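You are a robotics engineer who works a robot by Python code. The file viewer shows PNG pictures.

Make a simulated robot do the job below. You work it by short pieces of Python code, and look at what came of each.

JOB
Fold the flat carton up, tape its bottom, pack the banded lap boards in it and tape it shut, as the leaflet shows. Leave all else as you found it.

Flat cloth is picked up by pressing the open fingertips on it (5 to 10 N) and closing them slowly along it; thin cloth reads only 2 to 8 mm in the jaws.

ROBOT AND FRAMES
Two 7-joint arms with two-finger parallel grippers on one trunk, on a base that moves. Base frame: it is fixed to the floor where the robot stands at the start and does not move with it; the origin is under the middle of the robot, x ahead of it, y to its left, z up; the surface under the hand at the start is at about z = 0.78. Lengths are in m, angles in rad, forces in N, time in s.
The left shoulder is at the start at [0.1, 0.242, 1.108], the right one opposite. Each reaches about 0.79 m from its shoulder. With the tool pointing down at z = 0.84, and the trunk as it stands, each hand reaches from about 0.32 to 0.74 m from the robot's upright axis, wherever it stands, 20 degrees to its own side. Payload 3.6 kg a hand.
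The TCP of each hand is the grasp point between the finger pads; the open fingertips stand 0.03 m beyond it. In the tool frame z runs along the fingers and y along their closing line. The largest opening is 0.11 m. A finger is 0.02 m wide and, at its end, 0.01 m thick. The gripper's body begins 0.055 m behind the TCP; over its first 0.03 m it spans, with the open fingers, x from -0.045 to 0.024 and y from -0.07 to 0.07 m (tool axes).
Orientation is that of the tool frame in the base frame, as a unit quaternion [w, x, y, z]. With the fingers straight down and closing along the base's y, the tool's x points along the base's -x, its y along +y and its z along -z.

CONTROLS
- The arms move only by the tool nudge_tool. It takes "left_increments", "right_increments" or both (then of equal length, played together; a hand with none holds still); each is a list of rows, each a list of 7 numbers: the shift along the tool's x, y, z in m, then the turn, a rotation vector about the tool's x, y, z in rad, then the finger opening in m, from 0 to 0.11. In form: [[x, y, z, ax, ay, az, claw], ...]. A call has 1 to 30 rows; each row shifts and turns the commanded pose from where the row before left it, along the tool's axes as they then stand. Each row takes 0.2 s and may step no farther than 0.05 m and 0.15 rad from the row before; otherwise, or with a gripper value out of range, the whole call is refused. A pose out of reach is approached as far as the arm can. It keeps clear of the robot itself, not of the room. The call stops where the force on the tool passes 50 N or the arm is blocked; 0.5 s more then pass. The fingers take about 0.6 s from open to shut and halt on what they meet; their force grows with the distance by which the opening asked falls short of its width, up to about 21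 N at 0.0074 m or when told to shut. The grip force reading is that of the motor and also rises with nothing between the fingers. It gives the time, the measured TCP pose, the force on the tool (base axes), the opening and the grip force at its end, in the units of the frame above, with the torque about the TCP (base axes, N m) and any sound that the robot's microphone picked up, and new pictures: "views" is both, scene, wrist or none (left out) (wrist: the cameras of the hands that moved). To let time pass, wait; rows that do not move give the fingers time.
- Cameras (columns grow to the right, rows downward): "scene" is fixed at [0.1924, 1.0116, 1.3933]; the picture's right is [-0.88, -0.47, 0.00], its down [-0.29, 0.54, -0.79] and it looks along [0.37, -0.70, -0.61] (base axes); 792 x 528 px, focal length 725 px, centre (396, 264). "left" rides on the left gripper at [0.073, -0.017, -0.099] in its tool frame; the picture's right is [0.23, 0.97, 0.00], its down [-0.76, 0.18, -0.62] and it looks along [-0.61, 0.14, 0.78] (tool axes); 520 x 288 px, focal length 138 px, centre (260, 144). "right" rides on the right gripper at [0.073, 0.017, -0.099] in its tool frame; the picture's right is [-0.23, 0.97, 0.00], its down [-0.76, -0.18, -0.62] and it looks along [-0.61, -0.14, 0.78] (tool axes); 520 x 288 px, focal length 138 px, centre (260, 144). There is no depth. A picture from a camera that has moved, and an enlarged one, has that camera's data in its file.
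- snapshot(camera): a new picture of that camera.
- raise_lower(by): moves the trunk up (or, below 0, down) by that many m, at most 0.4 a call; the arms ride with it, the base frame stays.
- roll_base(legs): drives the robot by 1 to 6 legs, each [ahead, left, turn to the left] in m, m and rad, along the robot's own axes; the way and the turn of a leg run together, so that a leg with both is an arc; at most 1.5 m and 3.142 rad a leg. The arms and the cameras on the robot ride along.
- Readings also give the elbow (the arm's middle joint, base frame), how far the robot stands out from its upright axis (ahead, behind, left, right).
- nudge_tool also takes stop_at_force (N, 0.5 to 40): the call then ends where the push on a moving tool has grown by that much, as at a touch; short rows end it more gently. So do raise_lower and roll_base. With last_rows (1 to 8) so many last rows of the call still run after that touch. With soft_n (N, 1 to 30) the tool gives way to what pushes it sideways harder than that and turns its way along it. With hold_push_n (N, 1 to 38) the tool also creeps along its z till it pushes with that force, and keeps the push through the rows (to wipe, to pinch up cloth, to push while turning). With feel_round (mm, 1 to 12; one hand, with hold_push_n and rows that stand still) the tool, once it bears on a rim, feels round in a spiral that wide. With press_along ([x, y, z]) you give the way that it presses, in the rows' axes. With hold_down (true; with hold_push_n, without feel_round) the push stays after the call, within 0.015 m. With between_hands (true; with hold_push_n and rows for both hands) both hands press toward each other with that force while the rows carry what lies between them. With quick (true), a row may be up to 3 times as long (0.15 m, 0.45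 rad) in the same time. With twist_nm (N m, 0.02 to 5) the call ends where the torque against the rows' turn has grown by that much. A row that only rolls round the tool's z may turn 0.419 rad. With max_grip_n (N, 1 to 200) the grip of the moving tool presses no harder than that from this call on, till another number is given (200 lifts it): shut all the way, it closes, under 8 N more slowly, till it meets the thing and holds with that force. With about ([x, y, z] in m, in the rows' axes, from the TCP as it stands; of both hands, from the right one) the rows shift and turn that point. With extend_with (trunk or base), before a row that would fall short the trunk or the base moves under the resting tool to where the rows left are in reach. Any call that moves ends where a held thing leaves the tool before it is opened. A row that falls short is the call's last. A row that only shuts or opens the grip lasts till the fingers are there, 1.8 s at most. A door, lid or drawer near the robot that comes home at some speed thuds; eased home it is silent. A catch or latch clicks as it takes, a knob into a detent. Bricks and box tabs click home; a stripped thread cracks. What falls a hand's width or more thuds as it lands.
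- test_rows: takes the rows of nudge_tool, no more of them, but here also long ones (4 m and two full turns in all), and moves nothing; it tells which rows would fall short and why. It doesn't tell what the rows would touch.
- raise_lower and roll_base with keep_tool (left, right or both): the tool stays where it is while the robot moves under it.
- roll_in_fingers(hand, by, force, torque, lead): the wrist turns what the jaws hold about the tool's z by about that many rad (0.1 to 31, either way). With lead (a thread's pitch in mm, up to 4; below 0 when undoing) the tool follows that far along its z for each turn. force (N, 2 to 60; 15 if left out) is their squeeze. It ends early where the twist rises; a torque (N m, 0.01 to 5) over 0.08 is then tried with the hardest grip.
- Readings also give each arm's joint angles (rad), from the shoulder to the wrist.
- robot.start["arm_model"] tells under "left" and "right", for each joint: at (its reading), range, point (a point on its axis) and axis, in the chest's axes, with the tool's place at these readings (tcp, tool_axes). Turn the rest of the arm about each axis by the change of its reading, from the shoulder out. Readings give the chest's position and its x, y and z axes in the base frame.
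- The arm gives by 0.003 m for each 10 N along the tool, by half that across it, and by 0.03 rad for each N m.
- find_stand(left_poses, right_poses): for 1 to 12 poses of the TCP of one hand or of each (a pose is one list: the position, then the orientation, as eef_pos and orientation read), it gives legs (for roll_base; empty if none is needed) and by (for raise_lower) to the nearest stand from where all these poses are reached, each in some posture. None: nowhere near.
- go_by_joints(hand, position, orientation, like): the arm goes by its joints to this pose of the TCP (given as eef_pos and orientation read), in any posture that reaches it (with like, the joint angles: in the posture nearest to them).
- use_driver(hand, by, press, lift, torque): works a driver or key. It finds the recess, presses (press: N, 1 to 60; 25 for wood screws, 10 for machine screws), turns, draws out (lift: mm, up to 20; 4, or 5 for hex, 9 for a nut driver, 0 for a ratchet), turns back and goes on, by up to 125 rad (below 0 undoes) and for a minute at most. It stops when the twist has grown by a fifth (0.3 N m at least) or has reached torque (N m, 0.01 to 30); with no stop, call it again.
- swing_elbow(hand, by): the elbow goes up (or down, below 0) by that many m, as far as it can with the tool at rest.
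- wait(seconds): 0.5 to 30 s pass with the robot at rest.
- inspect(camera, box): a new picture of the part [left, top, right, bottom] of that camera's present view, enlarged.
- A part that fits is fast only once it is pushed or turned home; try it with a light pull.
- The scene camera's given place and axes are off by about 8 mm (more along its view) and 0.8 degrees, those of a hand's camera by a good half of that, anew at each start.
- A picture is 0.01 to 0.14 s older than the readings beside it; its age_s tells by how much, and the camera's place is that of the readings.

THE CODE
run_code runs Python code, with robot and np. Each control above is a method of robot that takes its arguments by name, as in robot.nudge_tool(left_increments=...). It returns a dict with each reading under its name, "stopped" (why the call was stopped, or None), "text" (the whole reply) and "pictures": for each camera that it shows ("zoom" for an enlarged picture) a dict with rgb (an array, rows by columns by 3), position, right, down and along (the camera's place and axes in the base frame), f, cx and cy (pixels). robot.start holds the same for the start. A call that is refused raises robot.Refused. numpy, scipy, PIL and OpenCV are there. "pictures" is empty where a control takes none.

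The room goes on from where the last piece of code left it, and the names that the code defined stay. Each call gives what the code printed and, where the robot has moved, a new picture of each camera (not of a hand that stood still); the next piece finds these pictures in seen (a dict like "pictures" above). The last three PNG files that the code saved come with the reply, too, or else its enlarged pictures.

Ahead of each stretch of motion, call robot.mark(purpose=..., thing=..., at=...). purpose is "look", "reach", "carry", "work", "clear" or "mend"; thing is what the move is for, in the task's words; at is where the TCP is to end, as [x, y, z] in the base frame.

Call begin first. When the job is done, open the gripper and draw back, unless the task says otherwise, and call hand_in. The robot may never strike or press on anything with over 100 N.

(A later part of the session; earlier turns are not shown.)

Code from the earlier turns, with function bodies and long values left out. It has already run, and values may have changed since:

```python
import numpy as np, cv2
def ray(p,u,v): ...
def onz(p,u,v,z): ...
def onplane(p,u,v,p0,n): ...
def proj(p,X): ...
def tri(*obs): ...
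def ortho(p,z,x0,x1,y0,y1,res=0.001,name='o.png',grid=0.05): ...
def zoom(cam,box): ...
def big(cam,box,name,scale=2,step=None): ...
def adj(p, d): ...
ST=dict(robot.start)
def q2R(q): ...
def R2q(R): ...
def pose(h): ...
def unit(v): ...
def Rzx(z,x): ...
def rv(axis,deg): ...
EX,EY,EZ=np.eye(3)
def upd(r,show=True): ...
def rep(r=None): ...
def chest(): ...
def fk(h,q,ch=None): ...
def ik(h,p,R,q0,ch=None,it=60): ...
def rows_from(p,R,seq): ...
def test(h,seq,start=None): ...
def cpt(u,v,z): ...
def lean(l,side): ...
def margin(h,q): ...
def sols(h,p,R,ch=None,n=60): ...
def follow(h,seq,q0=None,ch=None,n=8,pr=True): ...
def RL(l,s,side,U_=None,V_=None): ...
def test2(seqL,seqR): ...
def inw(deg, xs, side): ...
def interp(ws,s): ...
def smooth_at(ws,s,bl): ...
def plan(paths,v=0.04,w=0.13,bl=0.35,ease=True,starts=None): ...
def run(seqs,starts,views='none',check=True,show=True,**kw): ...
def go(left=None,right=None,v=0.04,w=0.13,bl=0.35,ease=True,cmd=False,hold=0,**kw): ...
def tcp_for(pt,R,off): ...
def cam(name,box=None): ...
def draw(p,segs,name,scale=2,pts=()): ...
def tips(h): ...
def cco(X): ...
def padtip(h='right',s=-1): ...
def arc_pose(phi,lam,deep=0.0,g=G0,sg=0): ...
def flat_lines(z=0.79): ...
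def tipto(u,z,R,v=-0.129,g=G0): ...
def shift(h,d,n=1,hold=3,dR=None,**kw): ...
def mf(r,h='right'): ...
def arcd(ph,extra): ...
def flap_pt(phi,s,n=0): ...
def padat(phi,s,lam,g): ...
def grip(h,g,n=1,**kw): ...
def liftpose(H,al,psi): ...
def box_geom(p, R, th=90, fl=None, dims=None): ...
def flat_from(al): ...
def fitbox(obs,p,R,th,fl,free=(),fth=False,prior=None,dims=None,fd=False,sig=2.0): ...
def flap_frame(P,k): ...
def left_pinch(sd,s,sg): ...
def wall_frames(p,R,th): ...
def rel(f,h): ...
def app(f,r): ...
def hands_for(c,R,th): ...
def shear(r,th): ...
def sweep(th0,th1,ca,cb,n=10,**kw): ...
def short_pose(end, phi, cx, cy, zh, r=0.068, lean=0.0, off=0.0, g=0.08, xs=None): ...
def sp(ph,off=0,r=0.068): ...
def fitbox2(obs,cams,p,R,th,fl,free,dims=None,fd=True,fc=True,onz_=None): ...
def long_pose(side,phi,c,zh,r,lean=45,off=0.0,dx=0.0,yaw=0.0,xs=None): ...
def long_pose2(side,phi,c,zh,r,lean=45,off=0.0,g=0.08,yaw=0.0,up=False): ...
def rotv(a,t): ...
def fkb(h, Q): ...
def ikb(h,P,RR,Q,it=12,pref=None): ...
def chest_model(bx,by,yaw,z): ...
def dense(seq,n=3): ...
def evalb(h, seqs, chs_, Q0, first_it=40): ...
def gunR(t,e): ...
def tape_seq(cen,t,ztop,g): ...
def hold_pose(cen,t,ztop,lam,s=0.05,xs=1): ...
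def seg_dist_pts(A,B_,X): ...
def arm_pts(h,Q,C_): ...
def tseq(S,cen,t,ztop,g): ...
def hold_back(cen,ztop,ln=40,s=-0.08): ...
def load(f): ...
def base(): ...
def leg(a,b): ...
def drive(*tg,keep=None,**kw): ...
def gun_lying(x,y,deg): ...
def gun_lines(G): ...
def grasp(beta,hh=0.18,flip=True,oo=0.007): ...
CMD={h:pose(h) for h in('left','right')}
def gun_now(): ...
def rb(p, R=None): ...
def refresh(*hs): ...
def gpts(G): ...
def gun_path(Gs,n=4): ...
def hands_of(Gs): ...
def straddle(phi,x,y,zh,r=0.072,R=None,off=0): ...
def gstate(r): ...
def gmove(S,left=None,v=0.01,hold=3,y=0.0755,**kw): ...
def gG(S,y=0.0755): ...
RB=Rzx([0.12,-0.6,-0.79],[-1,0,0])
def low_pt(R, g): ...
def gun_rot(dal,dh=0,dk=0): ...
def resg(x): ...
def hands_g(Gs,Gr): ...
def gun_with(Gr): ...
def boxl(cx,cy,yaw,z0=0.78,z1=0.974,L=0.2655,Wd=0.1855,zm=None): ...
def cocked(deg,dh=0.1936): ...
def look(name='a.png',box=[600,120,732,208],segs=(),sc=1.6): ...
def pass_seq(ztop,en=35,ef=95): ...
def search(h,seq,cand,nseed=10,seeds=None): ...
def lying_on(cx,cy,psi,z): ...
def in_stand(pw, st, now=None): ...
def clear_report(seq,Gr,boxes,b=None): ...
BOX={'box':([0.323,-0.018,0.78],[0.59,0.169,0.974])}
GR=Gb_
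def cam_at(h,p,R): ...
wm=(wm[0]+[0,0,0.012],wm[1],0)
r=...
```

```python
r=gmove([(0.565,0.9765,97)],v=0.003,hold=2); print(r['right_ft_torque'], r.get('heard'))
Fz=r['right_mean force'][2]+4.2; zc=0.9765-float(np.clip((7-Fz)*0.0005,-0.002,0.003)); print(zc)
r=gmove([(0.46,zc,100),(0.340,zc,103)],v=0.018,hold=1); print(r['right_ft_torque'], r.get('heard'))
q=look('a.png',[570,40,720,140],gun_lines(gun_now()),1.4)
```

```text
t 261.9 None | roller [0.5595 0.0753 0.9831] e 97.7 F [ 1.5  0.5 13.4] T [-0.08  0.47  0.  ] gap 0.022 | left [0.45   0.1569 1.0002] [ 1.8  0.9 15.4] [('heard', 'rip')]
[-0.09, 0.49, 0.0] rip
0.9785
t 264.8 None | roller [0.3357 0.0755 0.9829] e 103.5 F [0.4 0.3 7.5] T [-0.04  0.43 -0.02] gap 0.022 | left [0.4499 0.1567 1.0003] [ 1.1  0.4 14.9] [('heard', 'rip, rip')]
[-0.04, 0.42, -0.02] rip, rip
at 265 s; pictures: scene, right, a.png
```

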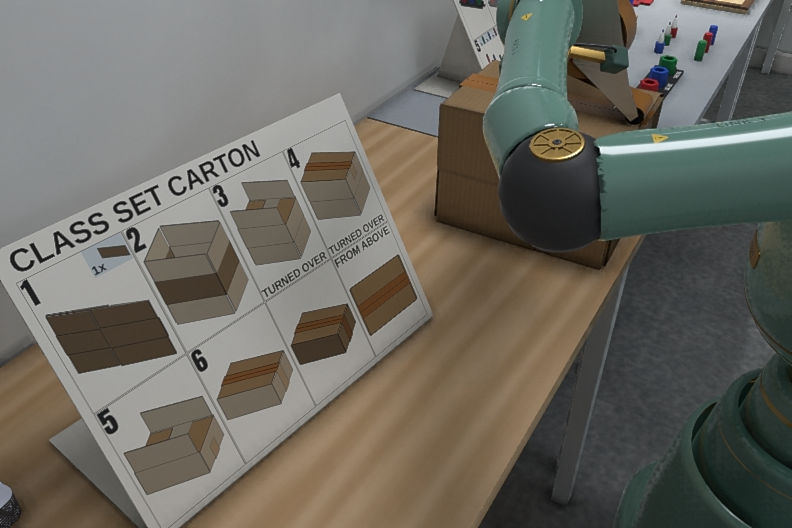

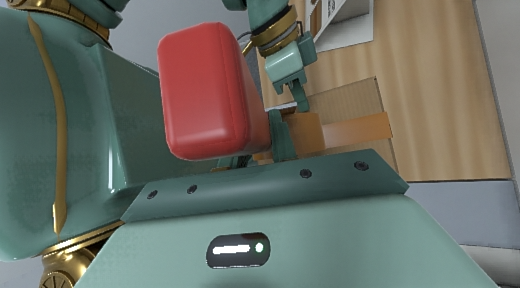

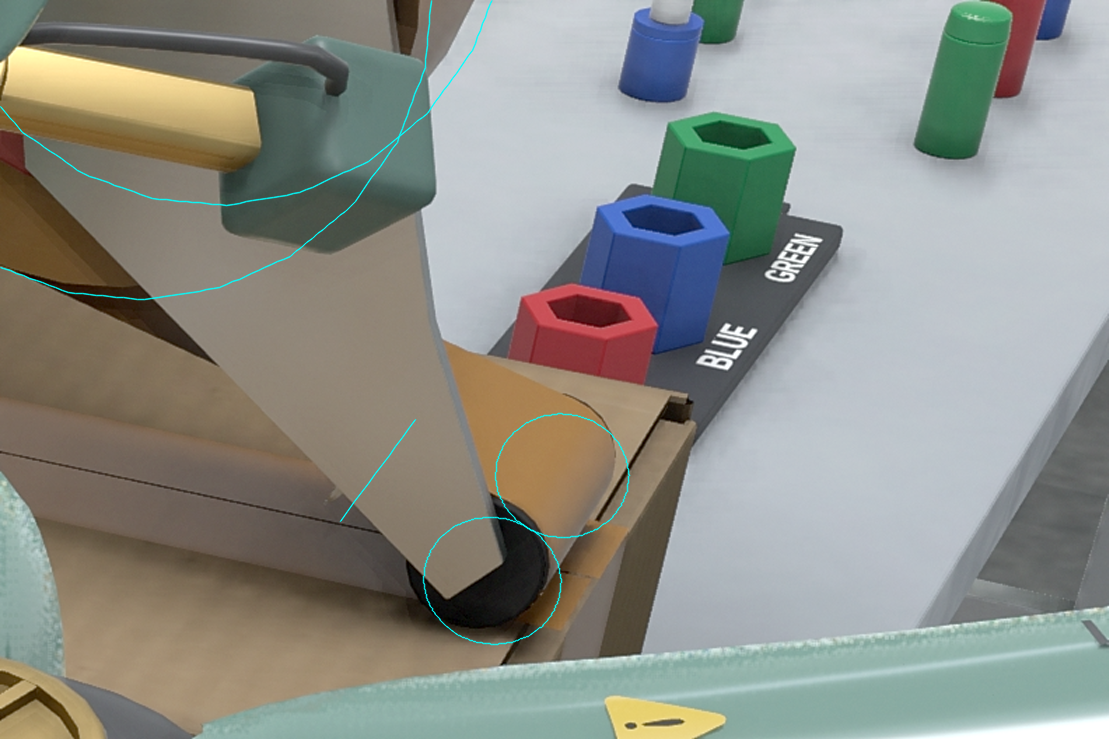

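```python
robot.mark(purpose='work',thing='cut the tape with the gun blade',at=[float(x) for x in app(gG([(0.302,0.972,115)])[0],GR)[0]])
r=gmove([(0.325,0.982,106),(0.302,0.982,115)],v=0.012,hold=0); print(r['right_ft_torque'], r.get('heard'))
r=gmove([(0.302,0.960,115)],v=0.003,hold=0,stop_at_force=5); print(r['right_ft_torque'], r.get('heard'))
q=look('a.png',[590,50,720,137],gun_lines(gun_now())[:1],1.4)
```

```text
t 266.2 None | roller [0.3009 0.0754 0.9835] e 114.9 F [ 0.5 -1.  -0.4] T [-0.01  0.01  0.  ] gap 0.022 | left [0.4499 0.1566 1.0003] [ 0.8  2.2 15.9] []
[-0.01, -0.08, 0.0] None
t 268.1 stopped in row 7 (right hand): the force on the tool changed by as much as was asked; the commanded pose now lies on the row's line, as far along as the tool got | roller [0.3012 0.077  0.9718] e 115.1 F [ 0.7 -0.3  1.4] T [ 0.    0.15 -0.03] gap 0.022 | left [0.448  0.157  1.0026] [-1.2  0.   5.9] [('heard', 'snap')]
[0.0, 0.06, -0.03] snap
at 268 s; pictures: scene, right, a.png
```

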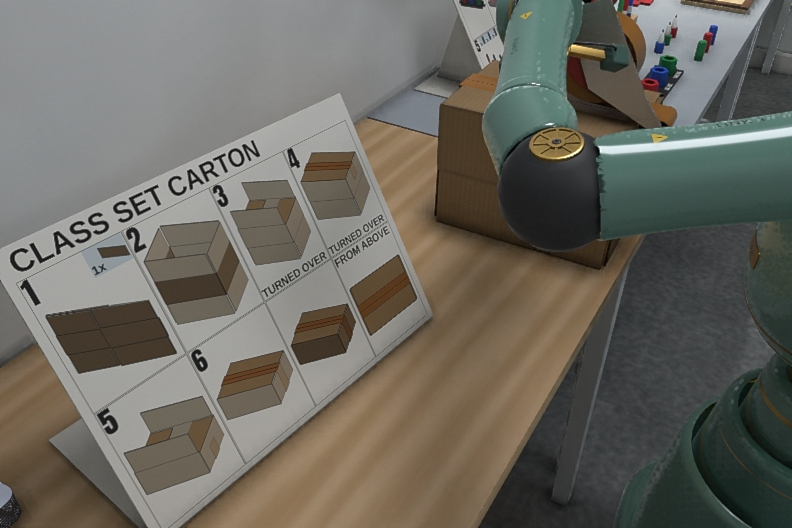

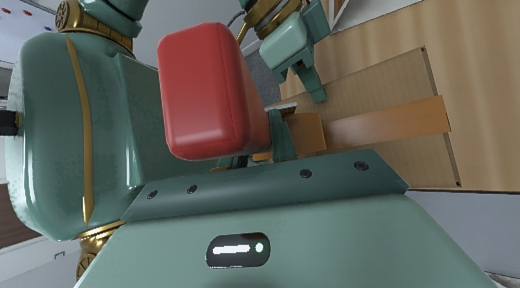

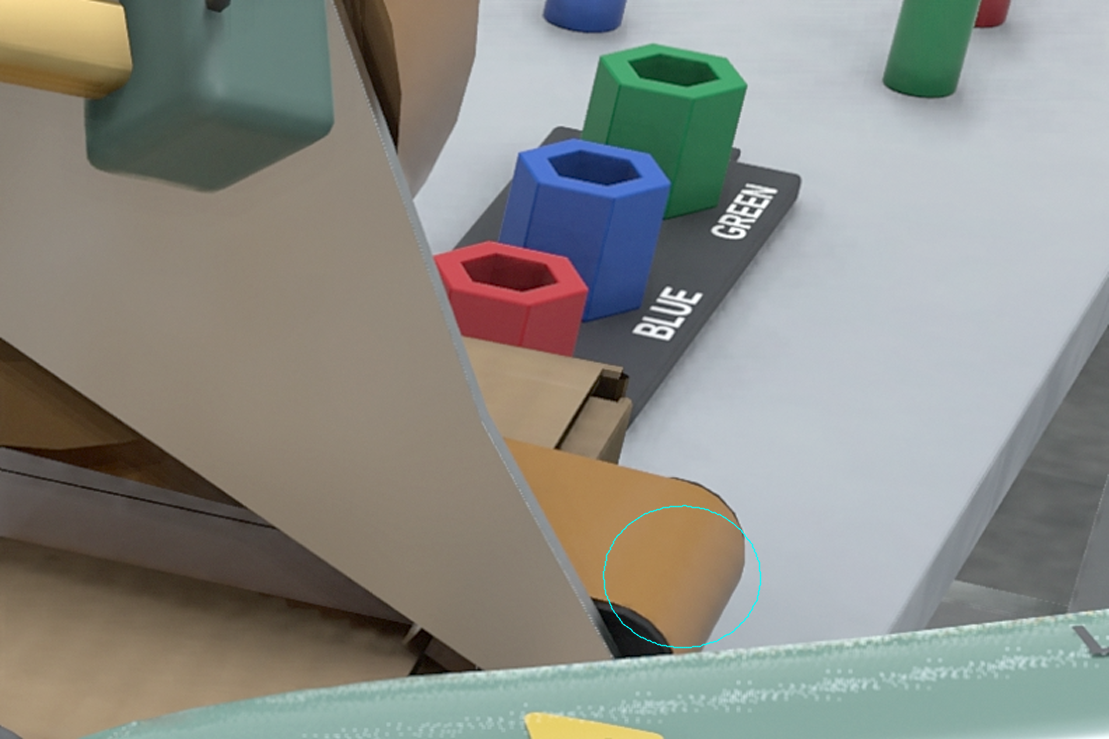

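```python
GR=(GR[0]+[0,-0.003,0],GR[1]); print(GR)
stand=(*base()[:2],np.degrees(base()[2]),ST['chest position'][2])
res=[]
for psi in(-100,-90,-80,-70,-60):
    for yr in(0.2,0.25,0.3):
        G=gun_lying(0.7,yr,psi); X=gpts(G); G=(G[0]+[0.622-X[:,0].min(),0,0],G[1])
        seq=dense([wm[:2],app((G[0]+[0,0,0.2],G[1]),GR),app(G,GR)],4)
        out=[]
        for dz in(0,-0.04):
            b_,q_,bb=search('right',seq,[(*stand[:3],stand[3]+dz)],seeds=[np.array([1.81,0.6,-1.27,1.,-1.96,2.37,-0.36])]); out.append((b_[0].round(2),q_[0,-1].round(1)))
        print(psi,yr,G[0].round(3),app(G,GR)[0].round(3),out)
```

```text
(array([0.0309, 0.2003, 0.0014]), array([[-0.0044,  1.    ,  0.0035],
       [ 0.667 ,  0.0055, -0.745 ],
       [-0.745 , -0.0009, -0.667 ]]))
-100 0.2 [0.749 0.2   0.809] [0.684 0.008 0.81 ] [(np.float64(0.5), array([ 1.1,  0.5, -0.7,  0.6, -1.9,  1.4,  1.2])), (np.float64(0.44), array([ 1.1,  0.6, -0.7,  0.9, -1.9,  1.4,  1.4]))]
-100 0.25 [0.749 0.25  0.809] [0.684 0.058 0.81 ] [(np.float64(0.5), array([ 1.1,  0.4, -0.7,  0.7, -2. ,  1.4,  1.3])), (np.float64(0.44), array([ 1.1,  0.5, -0.7,  1. , -2. ,  1.4,  1.5]))]
-100 0.3 [0.749 0.3   0.809] [0.684 0.108 0.81 ] [(np.float64(0.5), array([ 1.1,  0.3, -0.6,  0.6, -2. ,  1.3,  1.4])), (np.float64(0.44), array([ 1.1,  0.4, -0.7,  1. , -2. ,  1.3,  1.6]))]
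-90 0.2 [0.732 0.2   0.809] [ 0.701 -0.     0.81 ] [(np.float64(-1.0), array([0., 0., 0., 0., 0., 0., 0.])), (np.float64(0.27), array([ 1.3,  0.4, -0.8,  0.3, -1.9,  1.7,  0.9]))]
-90 0.25 [0.732 0.25  0.809] [0.701 0.05  0.81 ] [(np.float64(-1.0), array([0., 0., 0., 0., 0., 0., 0.])), (np.float64(0.41), array([ 1.3,  0.4, -0.8,  0.4, -1.9,  1.6,  1.1]))]
-90 0.3 [0.732 0.3   0.809] [0.701 0.1   0.81 ] [(np.float64(-1.0), array([0., 0., 0., 0., 0., 0., 0.])), (np.float64(0.4), array([ 1.3,  0.3, -0.8,  0.4, -1.9,  1.5,  1.1]))]
-80 0.2 [0.713 0.2   0.809] [ 0.717 -0.003  0.81 ] [(np.float64(-1.0), array([0., 0., 0., 0., 0., 0., 0.])), (np.float64(-1.0), array([0., 0., 0., 0., 0., 0., 0.]))]
-80 0.25 [0.713 0.25  0.809] [0.717 0.047 0.81 ] [(np.float64(-1.0), array([0., 0., 0., 0., 0., 0., 0.])), (np.float64(-1.0), array([0., 0., 0., 0., 0., 0., 0.]))]
-80 0.3 [0.713 0.3   0.809] [0.717 0.097 0.81 ] [(np.float64(-1.0), array([0., 0., 0., 0., 0., 0., 0.])), (np.float64(-1.0), array([0., 0., 0., 0., 0., 0., 0.]))]
-70 0.2 [0.693 0.2   0.809] [0.732 0.001 0.81 ] [(np.float64(-1.0), array([0., 0., 0., 0., 0., 0., 0.])), (np.float64(-1.0), array([0., 0., 0., 0., 0., 0., 0.]))]
-70 0.25 [0.693 0.25  0.809] [0.732 0.051 0.81 ] [(np.float64(-1.0), array([0., 0., 0., 0., 0., 0., 0.])), (np.float64(-1.0), array([0., 0., 0., 0., 0., 0., 0.]))]
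-70 0.3 [0.693 0.3   0.809] [0.732 0.101 0.81 ] [(np.float64(-1.0), array([0., 0., 0., 0., 0., 0., 0.])), (np.float64(-1.0), array([0., 0., 0., 0., 0., 0., 0.]))]
-60 0.2 [0.672 0.2   0.809] [0.745 0.011 0.81 ] [(np.float64(-1.0), array([0., 0., 0., 0., 0., 0., 0.])), (np.float64(-1.0), array([0., 0., 0., 0., 0., 0., 0.]))]
-60 0.25 [0.672 0.25  0.809] [0.745 0.061 0.81 ] [(np.float64(-1.0), array([0., 0., 0., 0., 0., 0., 0.])), (np.float64(-1.0), array([0., 0., 0., 0., 0., 0., 0.]))]
-60 0.3 [0.672 0.3   0.809] [0.745 0.111 0.81 ] [(np.float64(-1.0), array([0., 0., 0., 0., 0., 0., 0.])), (np.float64(-1.0), array([0., 0., 0., 0., 0., 0., 0.]))]
at 268 s; pictures: none, as the robot has not moved
```

```python
def flip_pose(side,th,lam,c,xs,off=0.0,g=0.09,half=0.0925):
    l=np.radians(lam); R=Rzx([0,-side*np.cos(l),-np.sin(l)],xs*np.array([0,-side*np.sin(l),np.cos(l)])); n=np.array([0,side,0.])
    sup=max((0.026*R[:,2]+s*0.006*R[:,0])@(-n) for s in(1,-1))+0.004
    p=n*(half+off+sup)-EZ*(0.028*R[2,2]); Rb=rv(EY,-th)
    return (np.array(c)+Rb@p,Rb@R,g)
CX,CY=0.4565,0.0755
FL=[(0,35,0.923),(0,35,0.945),(25,32,0.995),(50,26,1.005),(90,12,1.0),(130,-12,0.965),(160,-28,0.91),(180,-35,0.86),(180,-35,0.831)]
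def flip_seq(side,xs,FL=FL,off=0): return [flip_pose(side,th,lam,[CX,CY,z],xs,off) for th,lam,z in FL]
for th,lam,z in FL:
    Rb=rv(EY,-th); print(th,round(min((Rb@np.array([sx*0.133,0,zz]))[2] for sx in(1,-1) for zz in(0.051,-0.143))+z-0.78,3),end='; ')
print()
cand=[(x,y,a,z) for x in (-0.1,-0.05,0.0) for y in (0.075,0.15) for a in (0,10) for z in (1.05,1.11,1.17)]
qL=np.array(ST['left_joint angles'])
oR=search('right',dense(flip_seq(-1,-1),2),cand,seeds=[np.array([1.1,0.4,-0.7,1.2,-2.,1.4,1.4])])
for xs in(1,-1):
    oL=search('left',dense([pose('left')]+flip_seq(1,xs),2),cand,seeds=[qL])
    print('xs',xs)
    sc=np.minimum(oL[0],oR[0])
    for i in np.argsort(-sc)[:8]: print(cand[i],oL[0][i].round(2),oR[0][i].round(2),oL[1][i,2].round(1),oL[1][i,-1].round(1),oR[1][i,0].round(1),oR[1][i,-1].round(1))
    i=cand.index((0.0,0.15,10,1.17)); print('here',oL[0][i],oR[0][i])
```

```text
0 0.0; 0 0.022; 25 0.029; 50 0.031; 90 0.087; 130 0.05; 160 0.037; 180 0.029; 180 -0.0; 
xs 1
(-0.05, 0.15, 10, 1.17) 0.34 0.45 [ 1.4  0.4 -1.4  1.5  2.3 -1.   2.4] [ 0.9  0.2 -0.7  1.3  1.9 -1.5 -0.7] [ 0.5  1.  -0.3  1.8 -1.6  1.5  1.6] [ 0.4  0.9 -0.3  1.6 -1.8  1.5 -1.8]
(-0.05, 0.15, 0, 1.17) 0.34 0.57 [ 1.3  0.7 -1.4  1.7  2.2 -0.9  2.5] [ 0.7  0.4 -0.6  1.5  1.9 -1.5 -0.7] [ 0.8  0.8 -0.6  1.6 -1.8  1.6  1.5] [ 0.7  0.7 -0.6  1.5 -1.8  1.5 -1.8]
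(-0.05, 0.15, 0, 1.11) 0.33 0.44 [ 1.5  0.8 -1.4  1.8  2.2 -0.9  2.6] [ 0.9  0.5 -0.7  1.7  1.9 -1.4 -0.4] [ 0.9  0.8 -0.5  1.8 -1.8  1.7  1.7] [ 0.8  0.8 -0.5  1.7 -1.8  1.6 -1.6]
(-0.05, 0.15, 10, 1.11) 0.35 0.33 [ 1.6  0.5 -1.4  1.6  2.3 -1.   2.6] [ 1.   0.2 -0.8  1.5  1.9 -1.5 -0.5] [ 0.5  1.1 -0.2  1.9 -1.6  1.5  1.7] [ 0.4  0.9 -0.1  1.8 -1.8  1.5 -1.6]
(-0.1, 0.15, 10, 1.17) 0.32 0.64 [ 1.4  0.3 -1.4  1.2  2.4 -1.2  2.3] [ 1.   0.  -0.7  0.9  1.9 -1.5 -0.9] [ 0.7  0.9 -0.4  1.6 -1.7  1.6  1.5] [ 0.6  0.8 -0.4  1.4 -1.8  1.6 -1.9]
(-0.1, 0.15, 10, 1.05) 0.32 0.43 [ 1.8  0.4 -1.4  1.5  2.5 -1.1  2.6] [ 1.2  0.2 -0.7  1.4  2.  -1.7 -0.4] [ 0.9  1.1 -0.3  1.8 -1.6  1.7  1.7] [ 0.6  1.  -0.2  1.8 -1.7  1.7 -1.6]
(-0.1, 0.15, 10, 1.11) 0.32 0.51 [ 1.6  0.4 -1.4  1.4  2.4 -1.1  2.4] [ 1.   0.1 -0.7  1.2  1.9 -1.6 -0.6] [ 0.8  1.  -0.3  1.7 -1.7  1.6  1.6] [ 0.6  0.9 -0.3  1.6 -1.8  1.6 -1.7]
(-0.1, 0.15, 0, 1.17) 0.31 0.78 [ 1.4  0.6 -1.4  1.4  2.4 -1.   2.3] [ 0.8  0.3 -0.6  1.2  1.9 -1.5 -0.7] [ 1.   0.7 -0.7  1.4 -1.8  1.7  1.4] [ 0.9  0.6 -0.7  1.2 -1.8  1.6 -1.9]
here 0.3689215905086636 0.27534404656099953
xs -1
(-0.1, 0.075, 0, 1.05) -1.0 0.47 [0. 0. 0. 0. 0. 0. 0.] [0. 0. 0. 0. 0. 0. 0.] [ 1.2  0.6 -0.6  1.7 -1.9  1.7  1.9] [ 1.1  0.7 -0.7  1.7 -1.8  1.5 -1.4]
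(-0.1, 0.075, 0, 1.11) -1.0 0.57 [0. 0. 0. 0. 0. 0. 0.] [0. 0. 0. 0. 0. 0. 0.] [ 1.1  0.6 -0.6  1.6 -1.9  1.7  1.8] [ 1.   0.6 -0.7  1.5 -1.8  1.5 -1.5]
(-0.1, 0.075, 0, 1.17) -1.0 0.71 [0. 0. 0. 0. 0. 0. 0.] [0. 0. 0. 0. 0. 0. 0.] [ 1.   0.6 -0.7  1.4 -1.9  1.6  1.6] [ 0.9  0.5 -0.8  1.2 -1.8  1.5 -1.7]
(-0.1, 0.075, 10, 1.05) -1.0 0.33 [0. 0. 0. 0. 0. 0. 0.] [0. 0. 0. 0. 0. 0. 0.] [ 1.   0.9 -0.4  1.9 -1.8  1.7  1.9] [ 0.8  0.9 -0.4  1.9 -1.8  1.5 -1.3]
(-0.1, 0.075, 10, 1.11) -1.0 0.42 [0. 0. 0. 0. 0. 0. 0.] [0. 0. 0. 0. 0. 0. 0.] [ 0.9  0.9 -0.4  1.8 -1.8  1.6  1.8] [ 0.7  0.8 -0.5  1.7 -1.8  1.4 -1.5]
(-0.1, 0.075, 10, 1.17) -1.0 0.55 [0. 0. 0. 0. 0. 0. 0.] [0. 0. 0. 0. 0. 0. 0.] [ 0.8  0.8 -0.5  1.6 -1.8  1.5  1.7] [ 0.7  0.7 -0.5  1.5 -1.8  1.4 -1.6]
(-0.1, 0.15, 0, 1.05) -1.0 0.55 [0. 0. 0. 0. 0. 0. 0.] [0. 0. 0. 0. 0. 0. 0.] [ 1.2  0.8 -0.5  1.7 -1.8  1.8  1.7] [ 1.   0.8 -0.6  1.6 -1.8  1.7 -1.6]
(-0.1, 0.15, 0, 1.11) -1.0 0.64 [0. 0. 0. 0. 0. 0. 0.] [0. 0. 0. 0. 0. 0. 0.] [ 1.1  0.8 -0.6  1.5 -1.8  1.7  1.6] [ 0.9  0.7 -0.6  1.4 -1.8  1.6 -1.7]
here -1.0 0.27534404656099953
at 268 s; pictures: none, as the robot has not moved
```

```python
for h in('left','right'): CMD[h]=pose(h)
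GP=gun_lying(0.750,0.215,-100)
wu=app(gG([(0.315,1.025,112)])[0],GR)
wp1=app((GP[0]+[-0.03,0,0.225],GP[1]),GR); wp2=app((GP[0]+[0,0,0.15],GP[1]),GR); wp3=app((GP[0]+[0,0,0.02],GP[1]),GR)
BOX['lhand']=([0.38,0.19,0.9],[0.535,0.45,1.12]); BOX['leaf']=([0.49,0.37,0.78],[0.8,0.8,1.1])
clear_report([wu,wm,wp1,wp2,wp3],GR,BOX)
robot.mark(purpose='carry',thing='tape gun to the table behind the carton',at=[float(x) for x in app(GP,GR)[0]])
pl=pose('left')[0]; Lp=flip_pose(1,0,35,[CX,CY,0.923],1,0.03)
r=go(right=[(*wu,0),(interp([(*wu,0),wm],0.5)[0]+[0,0,0.012],interp([(*wu,0),wm],0.5)[1],0),wm],left=[(pl+[0,0.012,0.025],RB,0),(np.array([0.455,0.235,1.02]),interp([(pl,RB,0),Lp],0.5)[1],0.05),Lp],cmd=True,v=0.04,w=0.13,hold=1)
r_=cam('right',[235,15,355,115]); rgb=np.clip((r_['rgb'].astype(float)/255)**0.6*300,0,255).astype(np.uint8); r_=dict(r_); r_['rgb']=rgb
draw(r_,[[[0.59,0.11,z],[0.59,0.125,z]] for z in(0.974,0.954,0.934,0.914)],'r.png',2.2)
```

```text
{'chest': 0.307, 'zmin': 0.804, 'box': 0.016, 'lhand': 0.0, 'leaf': 0.132}
t 272.6 stopped: None
  left [0.4579 0.225  0.9368] z [ 0.    -0.816 -0.578] x [ 0.006 -0.577  0.816] F [-0.1, -0.8, -0.3] T [-0.01, 0.0, 0.03] gap 0.0897 0.1 q [ 1.38  0.6  -1.48  1.7   2.26 -0.94  2.42]
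  right [0.6006 0.0284 1.1281] z [-0.316  0.465 -0.827] x [ 0.938  0.287 -0.197] F [0.0, -0.9, -4.9] T [0.0, -0.3, 0.04] gap 0.022 20.7 q [ 1.82  0.61 -1.31  1.   -1.92  2.33 -0.36]
  * left joints allow a turn about the tool's z of [5.934, -1.047]
  * right joints allow a turn about the tool's z of [3.665, -2.618]
  * stops so far 1
   err left [ 1.4 -1.7 -2.3] mm [0.3 0.3 0.2] deg; rows 16
   err right [ 1.   0.5 -0.9] mm [ 0.2 -0.5  0.1] deg; rows 16
at 273 s; pictures: scene, right, left, r.png
```

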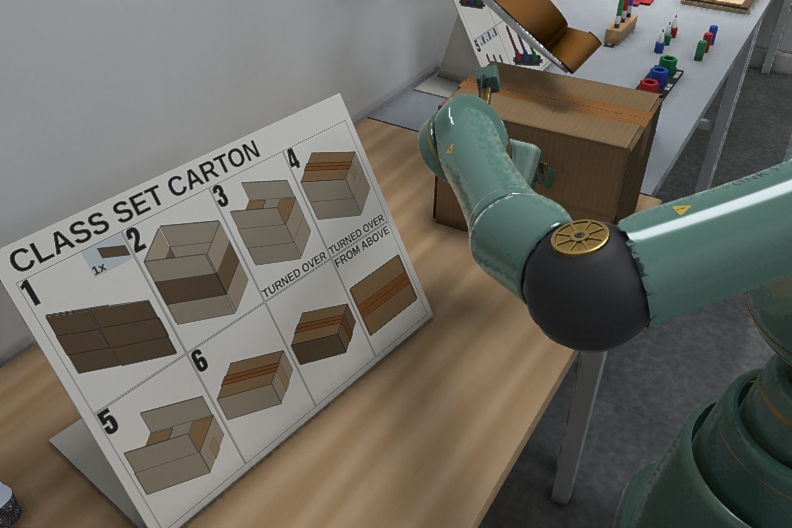

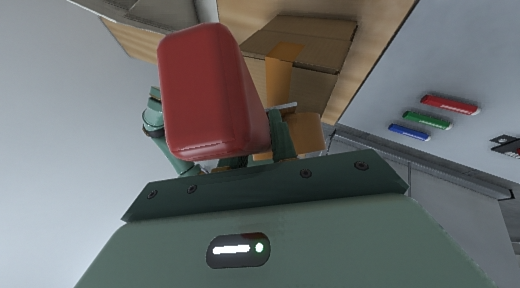

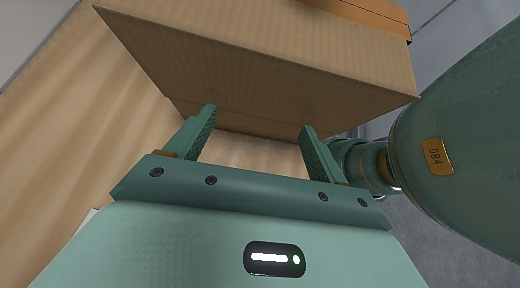

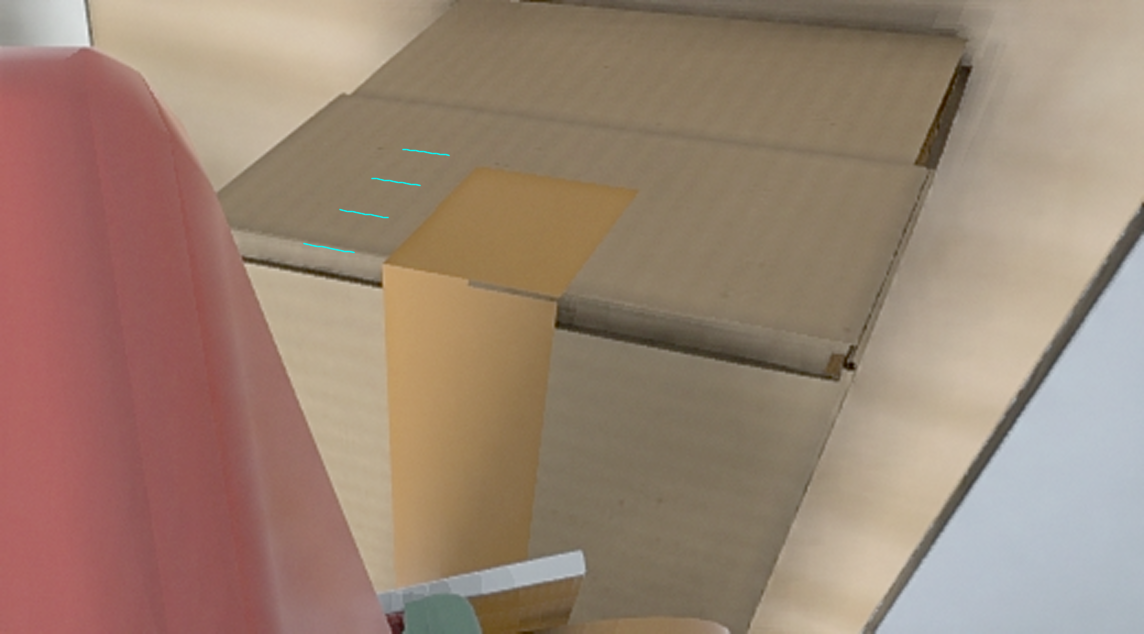

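```python
BOX['lhand']=([0.385,0.235,0.9],[0.53,0.45,1.10])
Gv_=gun_lying(0,0,-50); wv=(np.array([0.635,-0.02,1.07]),app(Gv_,GR)[1])
wp1=app((GP[0]+[-0.015,-0.02,0.215],GP[1]),GR)
seq=[CMD['right'],wv,wp1,wp2,wp3]
clear_report(seq,GR,BOX); follow('right',seq[1:]+[app(GP,GR)]); test2(None,[(*w,0) for w in seq[1:]+[app(GP,GR)]])
```

```text
{'chest': 0.406, 'zmin': 0.804, 'box': 0.023, 'lhand': 0.06, 'leaf': 0.143}
   [ 1.81  0.35 -1.9   0.19 -1.84  2.86 -0.22] err 0.007 elbow [ 0.43  -0.103  1.184]
   [ 1.7   0.22 -1.47  0.03 -1.56  2.13  0.8 ] err 0.077 elbow [ 0.431 -0.061  1.164]
   [ 1.58  0.21 -1.46  0.03 -1.4   1.89  0.88] err 0.076 elbow [ 0.428 -0.057  1.127]
   [ 1.35  0.23 -1.38  0.03 -1.23  1.55  0.89] err 0.056 elbow [ 0.411 -0.068  1.06 ]
   [ 1.32  0.24 -1.38  0.03 -1.19  1.49  0.89] err 0.020 elbow [ 0.407 -0.07   1.05 ]
right hand would fall short: row 1 (row 1: joint 6 at its end (1 is at the shoulder); short by 0.008 m and 0.105 rad; another posture of the arm reaches the last pose; with extend_with the robot looks for a place from which the rows are in reach)
at 273 s; pictures: scene
```

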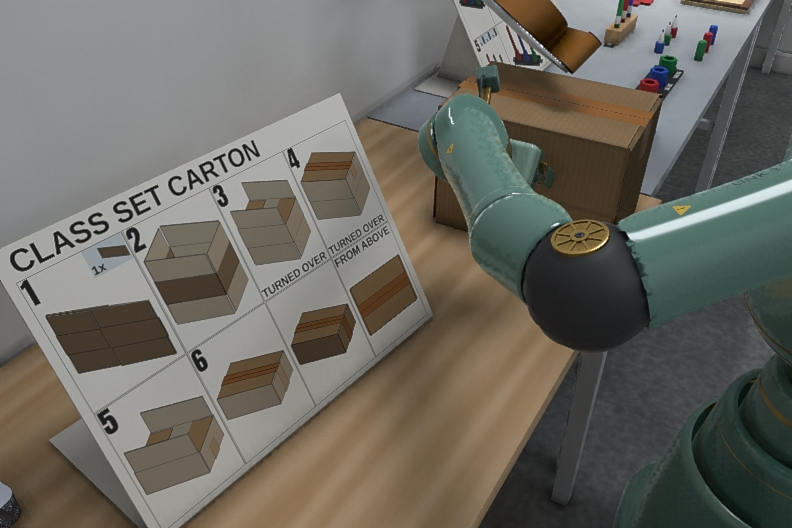

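```python
for psi,pv in((-65,[0.59,-0.04,1.08]),(-55,[0.585,-0.02,1.09]),(-75,[0.60,-0.04,1.07])):
    wv=(np.array(pv),app(gun_lying(0,0,psi),GR)[1]); seq=[CMD['right'],wv,wp1,wp2,wp3]
    clear_report(seq,GR,BOX); follow('right',seq[1:]+[app(GP,GR)]); test2(None,[(*w,0) for w in seq[1:]+[app(GP,GR)]])
```

```text
{'chest': 0.405, 'zmin': 0.804, 'box': 0.023, 'lhand': 0.066, 'leaf': 0.143}
   [ 1.53  0.82 -1.03  1.1  -1.83  2.27  0.91] err 0.000 elbow [ 0.38  -0.244  1.137]
   [ 1.28  0.72 -0.75  1.18 -1.91  1.65  1.69] err 0.000 elbow [ 0.379 -0.223  1.08 ]
   [ 1.21  0.62 -0.76  1.03 -1.91  1.55  1.61] err 0.000 elbow [ 0.384 -0.196  1.057]
   [ 1.1   0.47 -0.75  0.69 -1.85  1.41  1.32] err 0.000 elbow [ 0.38  -0.154  1.018]
   [ 1.11  0.42 -0.75  0.58 -1.84  1.4   1.23] err 0.000 elbow [ 0.383 -0.14   1.017]
every row is in reach
{'chest': 0.403, 'zmin': 0.804, 'box': 0.023, 'lhand': 0.048, 'leaf': 0.143}
   [ 1.63  0.73 -1.16  1.   -1.88  2.43  0.68] err 0.000 elbow [ 0.396 -0.218  1.155]
   [ 1.27  0.71 -0.73  1.18 -1.93  1.67  1.68] err 0.000 elbow [ 0.379 -0.222  1.078]
   [ 1.21  0.61 -0.74  1.03 -1.93  1.56  1.6 ] err 0.000 elbow [ 0.384 -0.194  1.055]
   [ 1.1   0.46 -0.73  0.69 -1.88  1.42  1.31] err 0.000 elbow [ 0.38  -0.153  1.016]
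   [ 1.11  0.42 -0.72  0.58 -1.86  1.41  1.23] err 0.000 elbow [ 0.383 -0.14   1.016]
every row is in reach
{'chest': 0.406, 'zmin': 0.804, 'box': 0.023, 'lhand': 0.059, 'leaf': 0.143}
   [ 1.42  0.86 -0.9   1.19 -1.8   2.09  1.17] err 0.000 elbow [ 0.369 -0.255  1.119]
   [ 1.28  0.72 -0.76  1.18 -1.9   1.65  1.69] err 0.000 elbow [ 0.379 -0.224  1.081]
   [ 1.22  0.62 -0.77  1.03 -1.9   1.55  1.61] err 0.000 elbow [ 0.384 -0.196  1.057]
   [ 1.1   0.47 -0.76  0.69 -1.84  1.41  1.32] err 0.000 elbow [ 0.38  -0.154  1.018]
   [ 1.11  0.43 -0.75  0.58 -1.83  1.4   1.24] err 0.000 elbow [ 0.383 -0.141  1.017]
every row is in reach
at 273 s; pictures: scene
```

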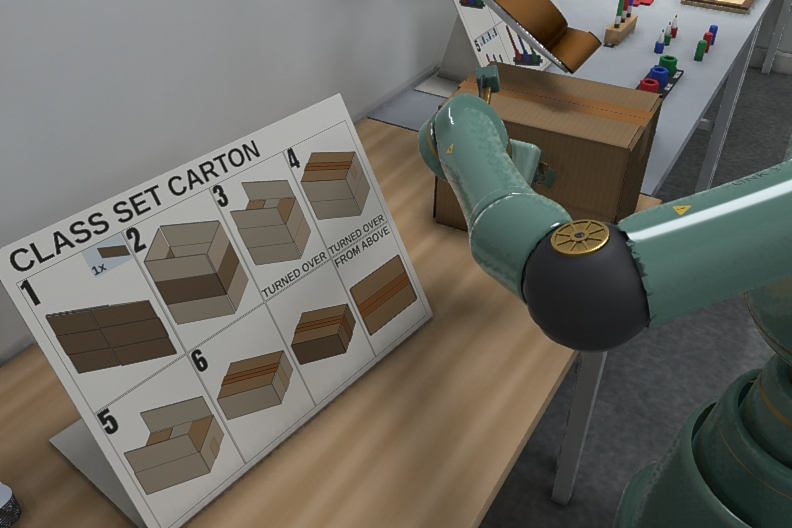

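```python
wv=(np.array([0.59,-0.04,1.08]),app(gun_lying(0,0,-65),GR)[1])
wp4=app((GP[0]+[0,0,0.008],GP[1]),GR)
r=go(right=[(*w,0) for w in(wv,wp1,wp2,wp4)],cmd=True,v=0.04,w=0.13,hold=0)
if r and not r['stopped']:
    r=go(right=[(wp4[0]-[0,0,0.016],wp4[1],0)],cmd=True,v=0.003,stop_at_force=3)
    print(gun_now()[0])
r_=cam('right'); draw(r_,gun_lines(gun_now())+boxl(0.4565,0.0755,0),'r.png',2)
```

```text
t 278.1 stopped: None
  left [0.458  0.2251 0.9367] z [ 0.    -0.816 -0.578] x [ 0.006 -0.577  0.816] F [-0.2, -0.1, -0.6] T [-0.02, -0.02, 0.02] gap 0.0897 0.0 q [ 1.38  0.6  -1.48  1.7   2.26 -0.94  2.42]
  right [0.687  0.0189 0.8188] z [ 0.127  0.735 -0.666] x [-0.11  -0.657 -0.746] F [-0.2, -1.3, -5.0] T [-0.36, -0.03, 0.0] gap 0.022 21.2 q [ 1.1   0.44 -0.73  0.62 -1.86  1.41  1.26]
  * right joints allow a turn about the tool's z of [1.745, -4.189]
  * stops so far 1
   err right [ 2.3 -4.2  0.4] mm [ 0.1 -0.1  0. ] deg; rows 22
t 279.7 stopped: stopped in row 5 (right hand): the force on the tool changed by as much as was asked; the commanded pose now lies on the row's line, as far along as the tool got
  left [0.4578 0.2251 0.9367] z [ 0.    -0.816 -0.578] x [ 0.006 -0.577  0.816] F [1.1, 0.1, -0.2] T [-0.01, -0.02, 0.01] gap 0.0897 0.1 q [ 1.38  0.6  -1.48  1.7   2.26 -0.94  2.42]
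  right [0.6849 0.0214 0.8107] z [ 0.128  0.735 -0.666] x [-0.113 -0.656 -0.746] F [0.5, 1.0, -2.5] T [-0.32, 0.08, 0.03] gap 0.022 20.6 q [ 1.1   0.43 -0.73  0.6  -1.86  1.4   1.25]
  * right joints allow a turn about the tool's z of [1.745, -4.189]
  * stops so far 1
  * stopped in row 5 (right hand) the force on the tool changed by as much as was asked; the commanded pose now lies on the row's line, as far along as the tool got
   err right [ 0.2 -1.7  8.3] mm [ 0.1 -0.  -0.1] deg; rows 7
[0.7505 0.2132 0.8096]
at 280 s; pictures: scene, right, r.png
```

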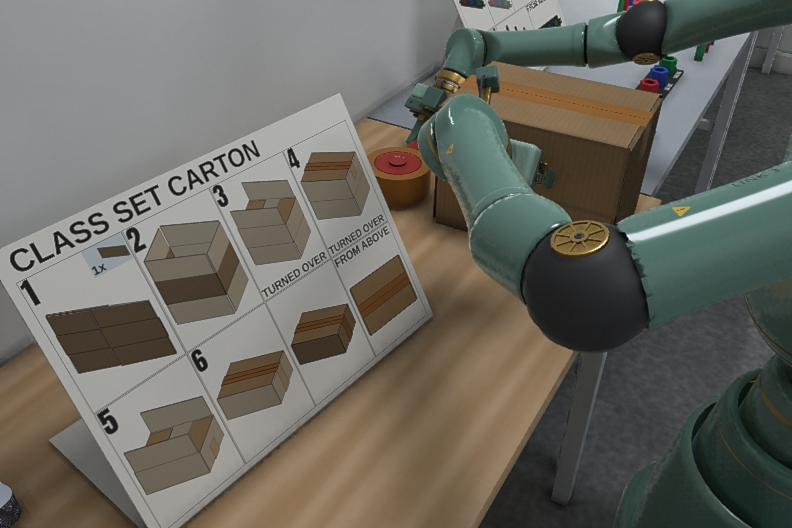

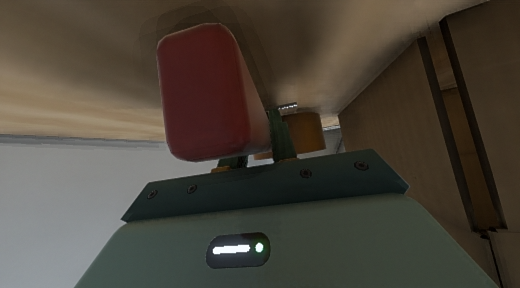

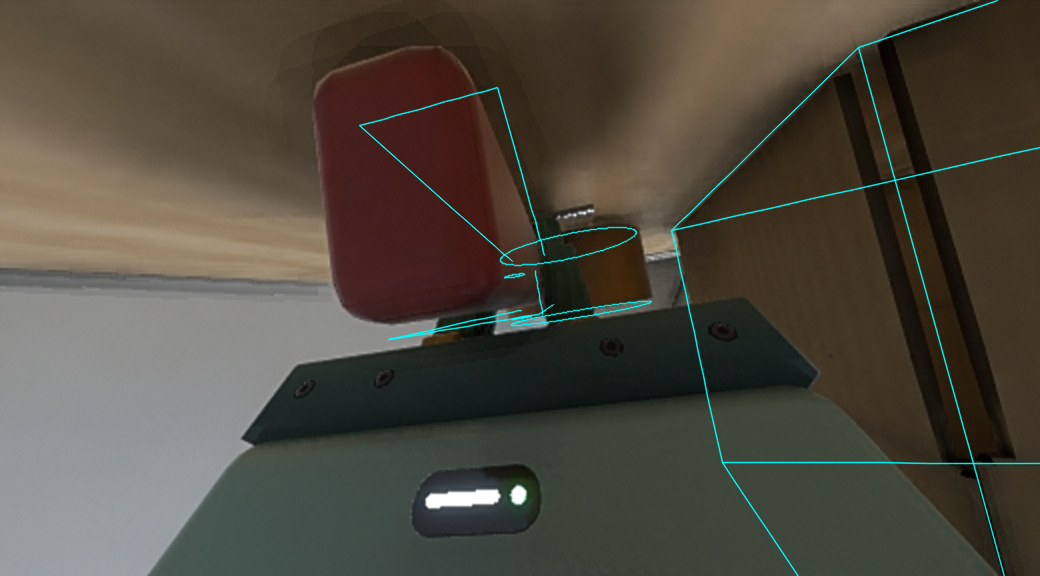

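```python
PARK=dict(pose=pose('right'),GR=GR,G=gun_now(),base=base(),q=list(ST['right_joint angles']),chest=list(ST['chest position']))
CMD['right']=pose('right'); p0,R0=pose('right')
robot.mark(purpose='clear',thing='tape gun',at=[0.683,0.0,0.87])
r=grip('right',0.045)
robot.mark(purpose='reach',thing='carton side walls, to turn it over',at=[0.4565,-0.05,0.939])
Rp=flip_pose(-1,0,35,[CX,CY,0.923],-1,0.012); Lp2=flip_pose(1,0,35,[CX,CY,0.923],1,0.012)
Rm=interp([(p0,R0,0),Rp],0.6)[1]; CMD['left']=pose('left')
r=go(right=[(p0+[-0.002,-0.012,0.055],R0,0.045),(np.array([0.66,-0.055,0.91]),R0,0.05),(np.array([0.575,-0.09,0.935]),Rm,0.07),(np.array([0.475,-0.078,0.939]),Rp[1],0.09),Rp],
     left=[(*CMD['left'],0.09)]*3+[interp([(*CMD['left'],0.09),Lp2],0.5),Lp2],cmd=True,v=0.04,hold=1)
q=look('a.png',[330,30,720,290],gun_lines(PARK['G'])+boxl(CX,CY,0),1.4)
r_=cam('right'); draw(r_,boxl(CX,CY,0,zm=0.873),'r.png',2)
l=cam('left'); draw(l,boxl(CX,CY,0,zm=0.873),'l.png',2)
```

```text
t 280.8 stopped: None
  left [0.4577 0.2251 0.9368] z [ 0.    -0.816 -0.578] x [ 0.006 -0.577  0.816] F [-0.1, 0.4, -1.0] T [0.01, 0.01, -0.04] gap 0.0897 0.0 q [ 1.38  0.6  -1.48  1.7   2.26 -0.94  2.42]
  right [0.6856 0.0218 0.8119] z [ 0.126  0.734 -0.667] x [-0.112 -0.658 -0.745] F [0.9, 0.2, -0.5] T [-0.01, -0.05, -0.02] gap 0.0449 0.1 q [ 1.11  0.43 -0.73  0.58 -1.86  1.41  1.24]
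  * left_mean force [0.06, -0.15, 0.01]
  * right_mean force [0.22, -0.21, -0.34]
  * right joints allow a turn about the tool's z of [1.745, -4.189]
  * stops so far 1
t 283.4 stopped: None
  left [0.4562 0.2084 0.9411] z [ 0.003 -0.821 -0.571] x [ 0.002 -0.571  0.821] F [0.0, -0.1, -0.3] T [-0.02, 0.02, -0.02] gap 0.0897 0.1 q [ 1.39  0.56 -1.49  1.71  2.22 -0.91  2.45]
  right [ 0.4542 -0.0557  0.94  ] z [ 0.006  0.82  -0.572] x [ 0.    -0.572 -0.82 ] F [0.3, 0.4, -0.1] T [0.0, -0.01, -0.01] gap 0.0897 0.0 q [ 0.25  1.26 -0.27  1.97 -1.39  1.22  1.61]
  * left joints allow a turn about the tool's z of [5.934, -1.047]
  * right joints allow a turn about the tool's z of [1.396, -4.538]
  * stops so far 1
   err left [-0.3 -0.3  2. ] mm [-0.2  0.   0.2] deg; rows 12
   err right [-2.3  2.   0.9] mm [ 0.1 -0.2 -0.3] deg; rows 12
at 283 s; pictures: scene, right, left, a.png, r.png, l.png
```

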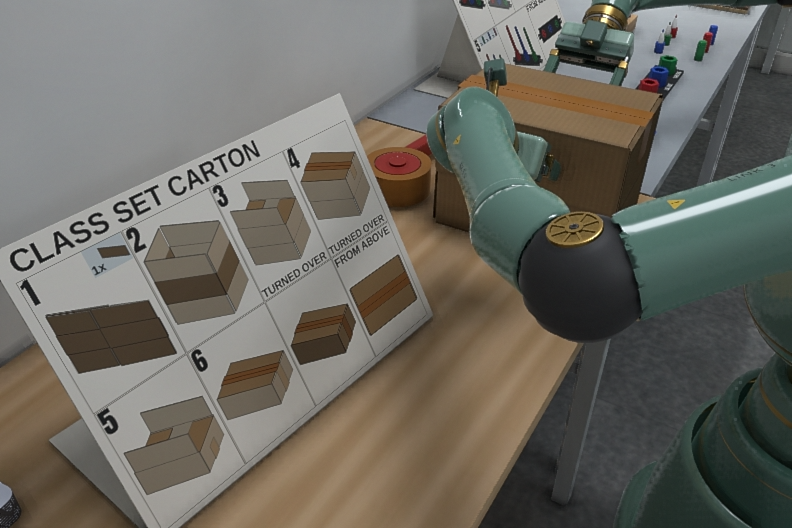

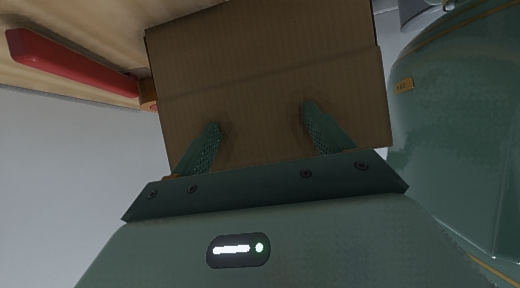

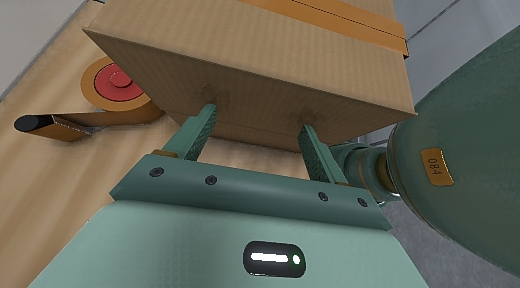

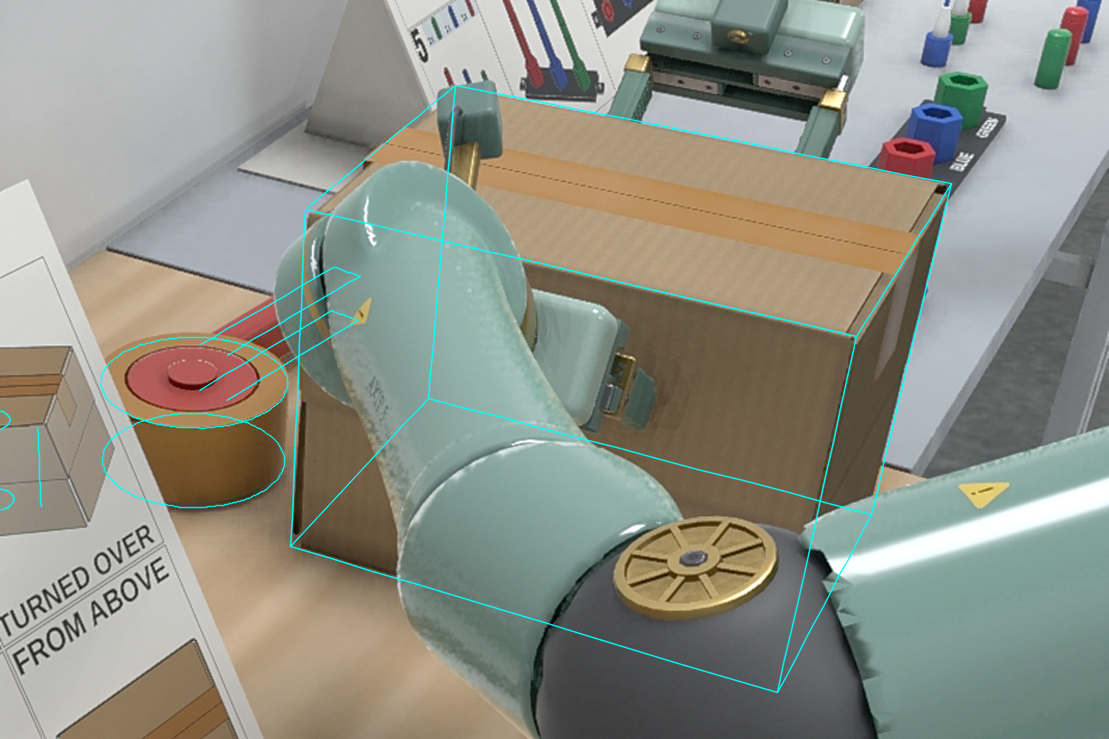

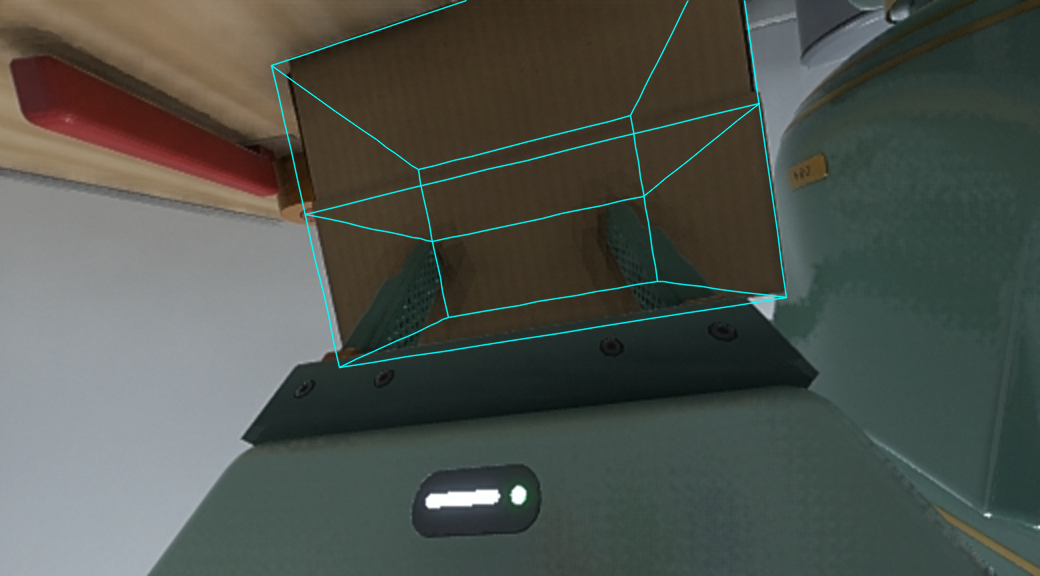

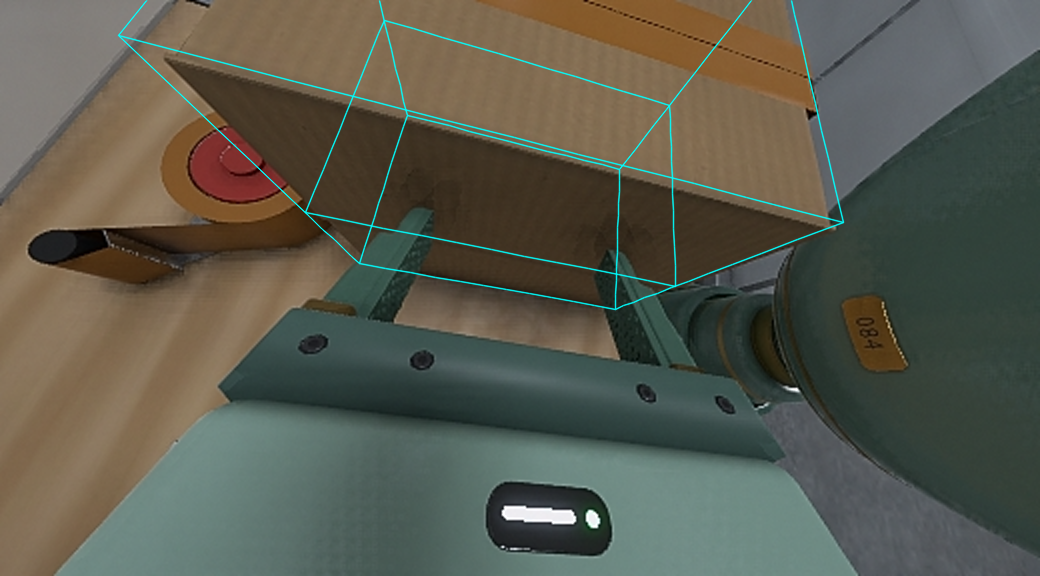

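```python
robot.mark(purpose='work',thing='turn the carton over',at=[0.4565,-0.045,0.847])
r=go(left=[flip_pose(1,0,35,[CX,CY,0.923],1,-0.0015)],right=[flip_pose(-1,0,35,[CX,CY,0.923],-1,-0.0015)],cmd=True,v=0.005,hold=3)
test2(flip_seq(1,1)[1:],flip_seq(-1,-1)[1:])
```

```text
t 284.9 stopped: None
  left [0.4561 0.2014 0.9393] z [ 0.008 -0.818 -0.575] x [ 0.004 -0.575  0.818] F [1.5, 9.6, 1.0] T [0.06, 0.06, -0.03] gap 0.0901 0.7 q [ 1.39  0.54 -1.5   1.7   2.2  -0.89  2.47]
  right [ 0.4552 -0.0475  0.939 ] z [-0.003  0.815 -0.579] x [ 0.003 -0.579 -0.815] F [-0.3, -9.8, 1.4] T [-0.08, -0.02, 0.25] gap 0.09 0.1 q [ 0.31  1.23 -0.31  1.97 -1.43  1.24  1.64]
  * left_mean force [1.24, 10.18, 1.31]
  * right_mean force [-1.19, -10.21, 0.64]
  * left joints allow a turn about the tool's z of [5.934, -1.047]
  * right joints allow a turn about the tool's z of [1.396, -4.538]
  * stops so far 1
   err left [-0.4  6.2  0.2] mm [ 0.1 -0.1  0.5] deg; rows 7
   err right [-1.3 -3.3 -0.1] mm [-0.4 -0.   0.3] deg; rows 7
every row is in reach
at 285 s; pictures: scene, right, left
```

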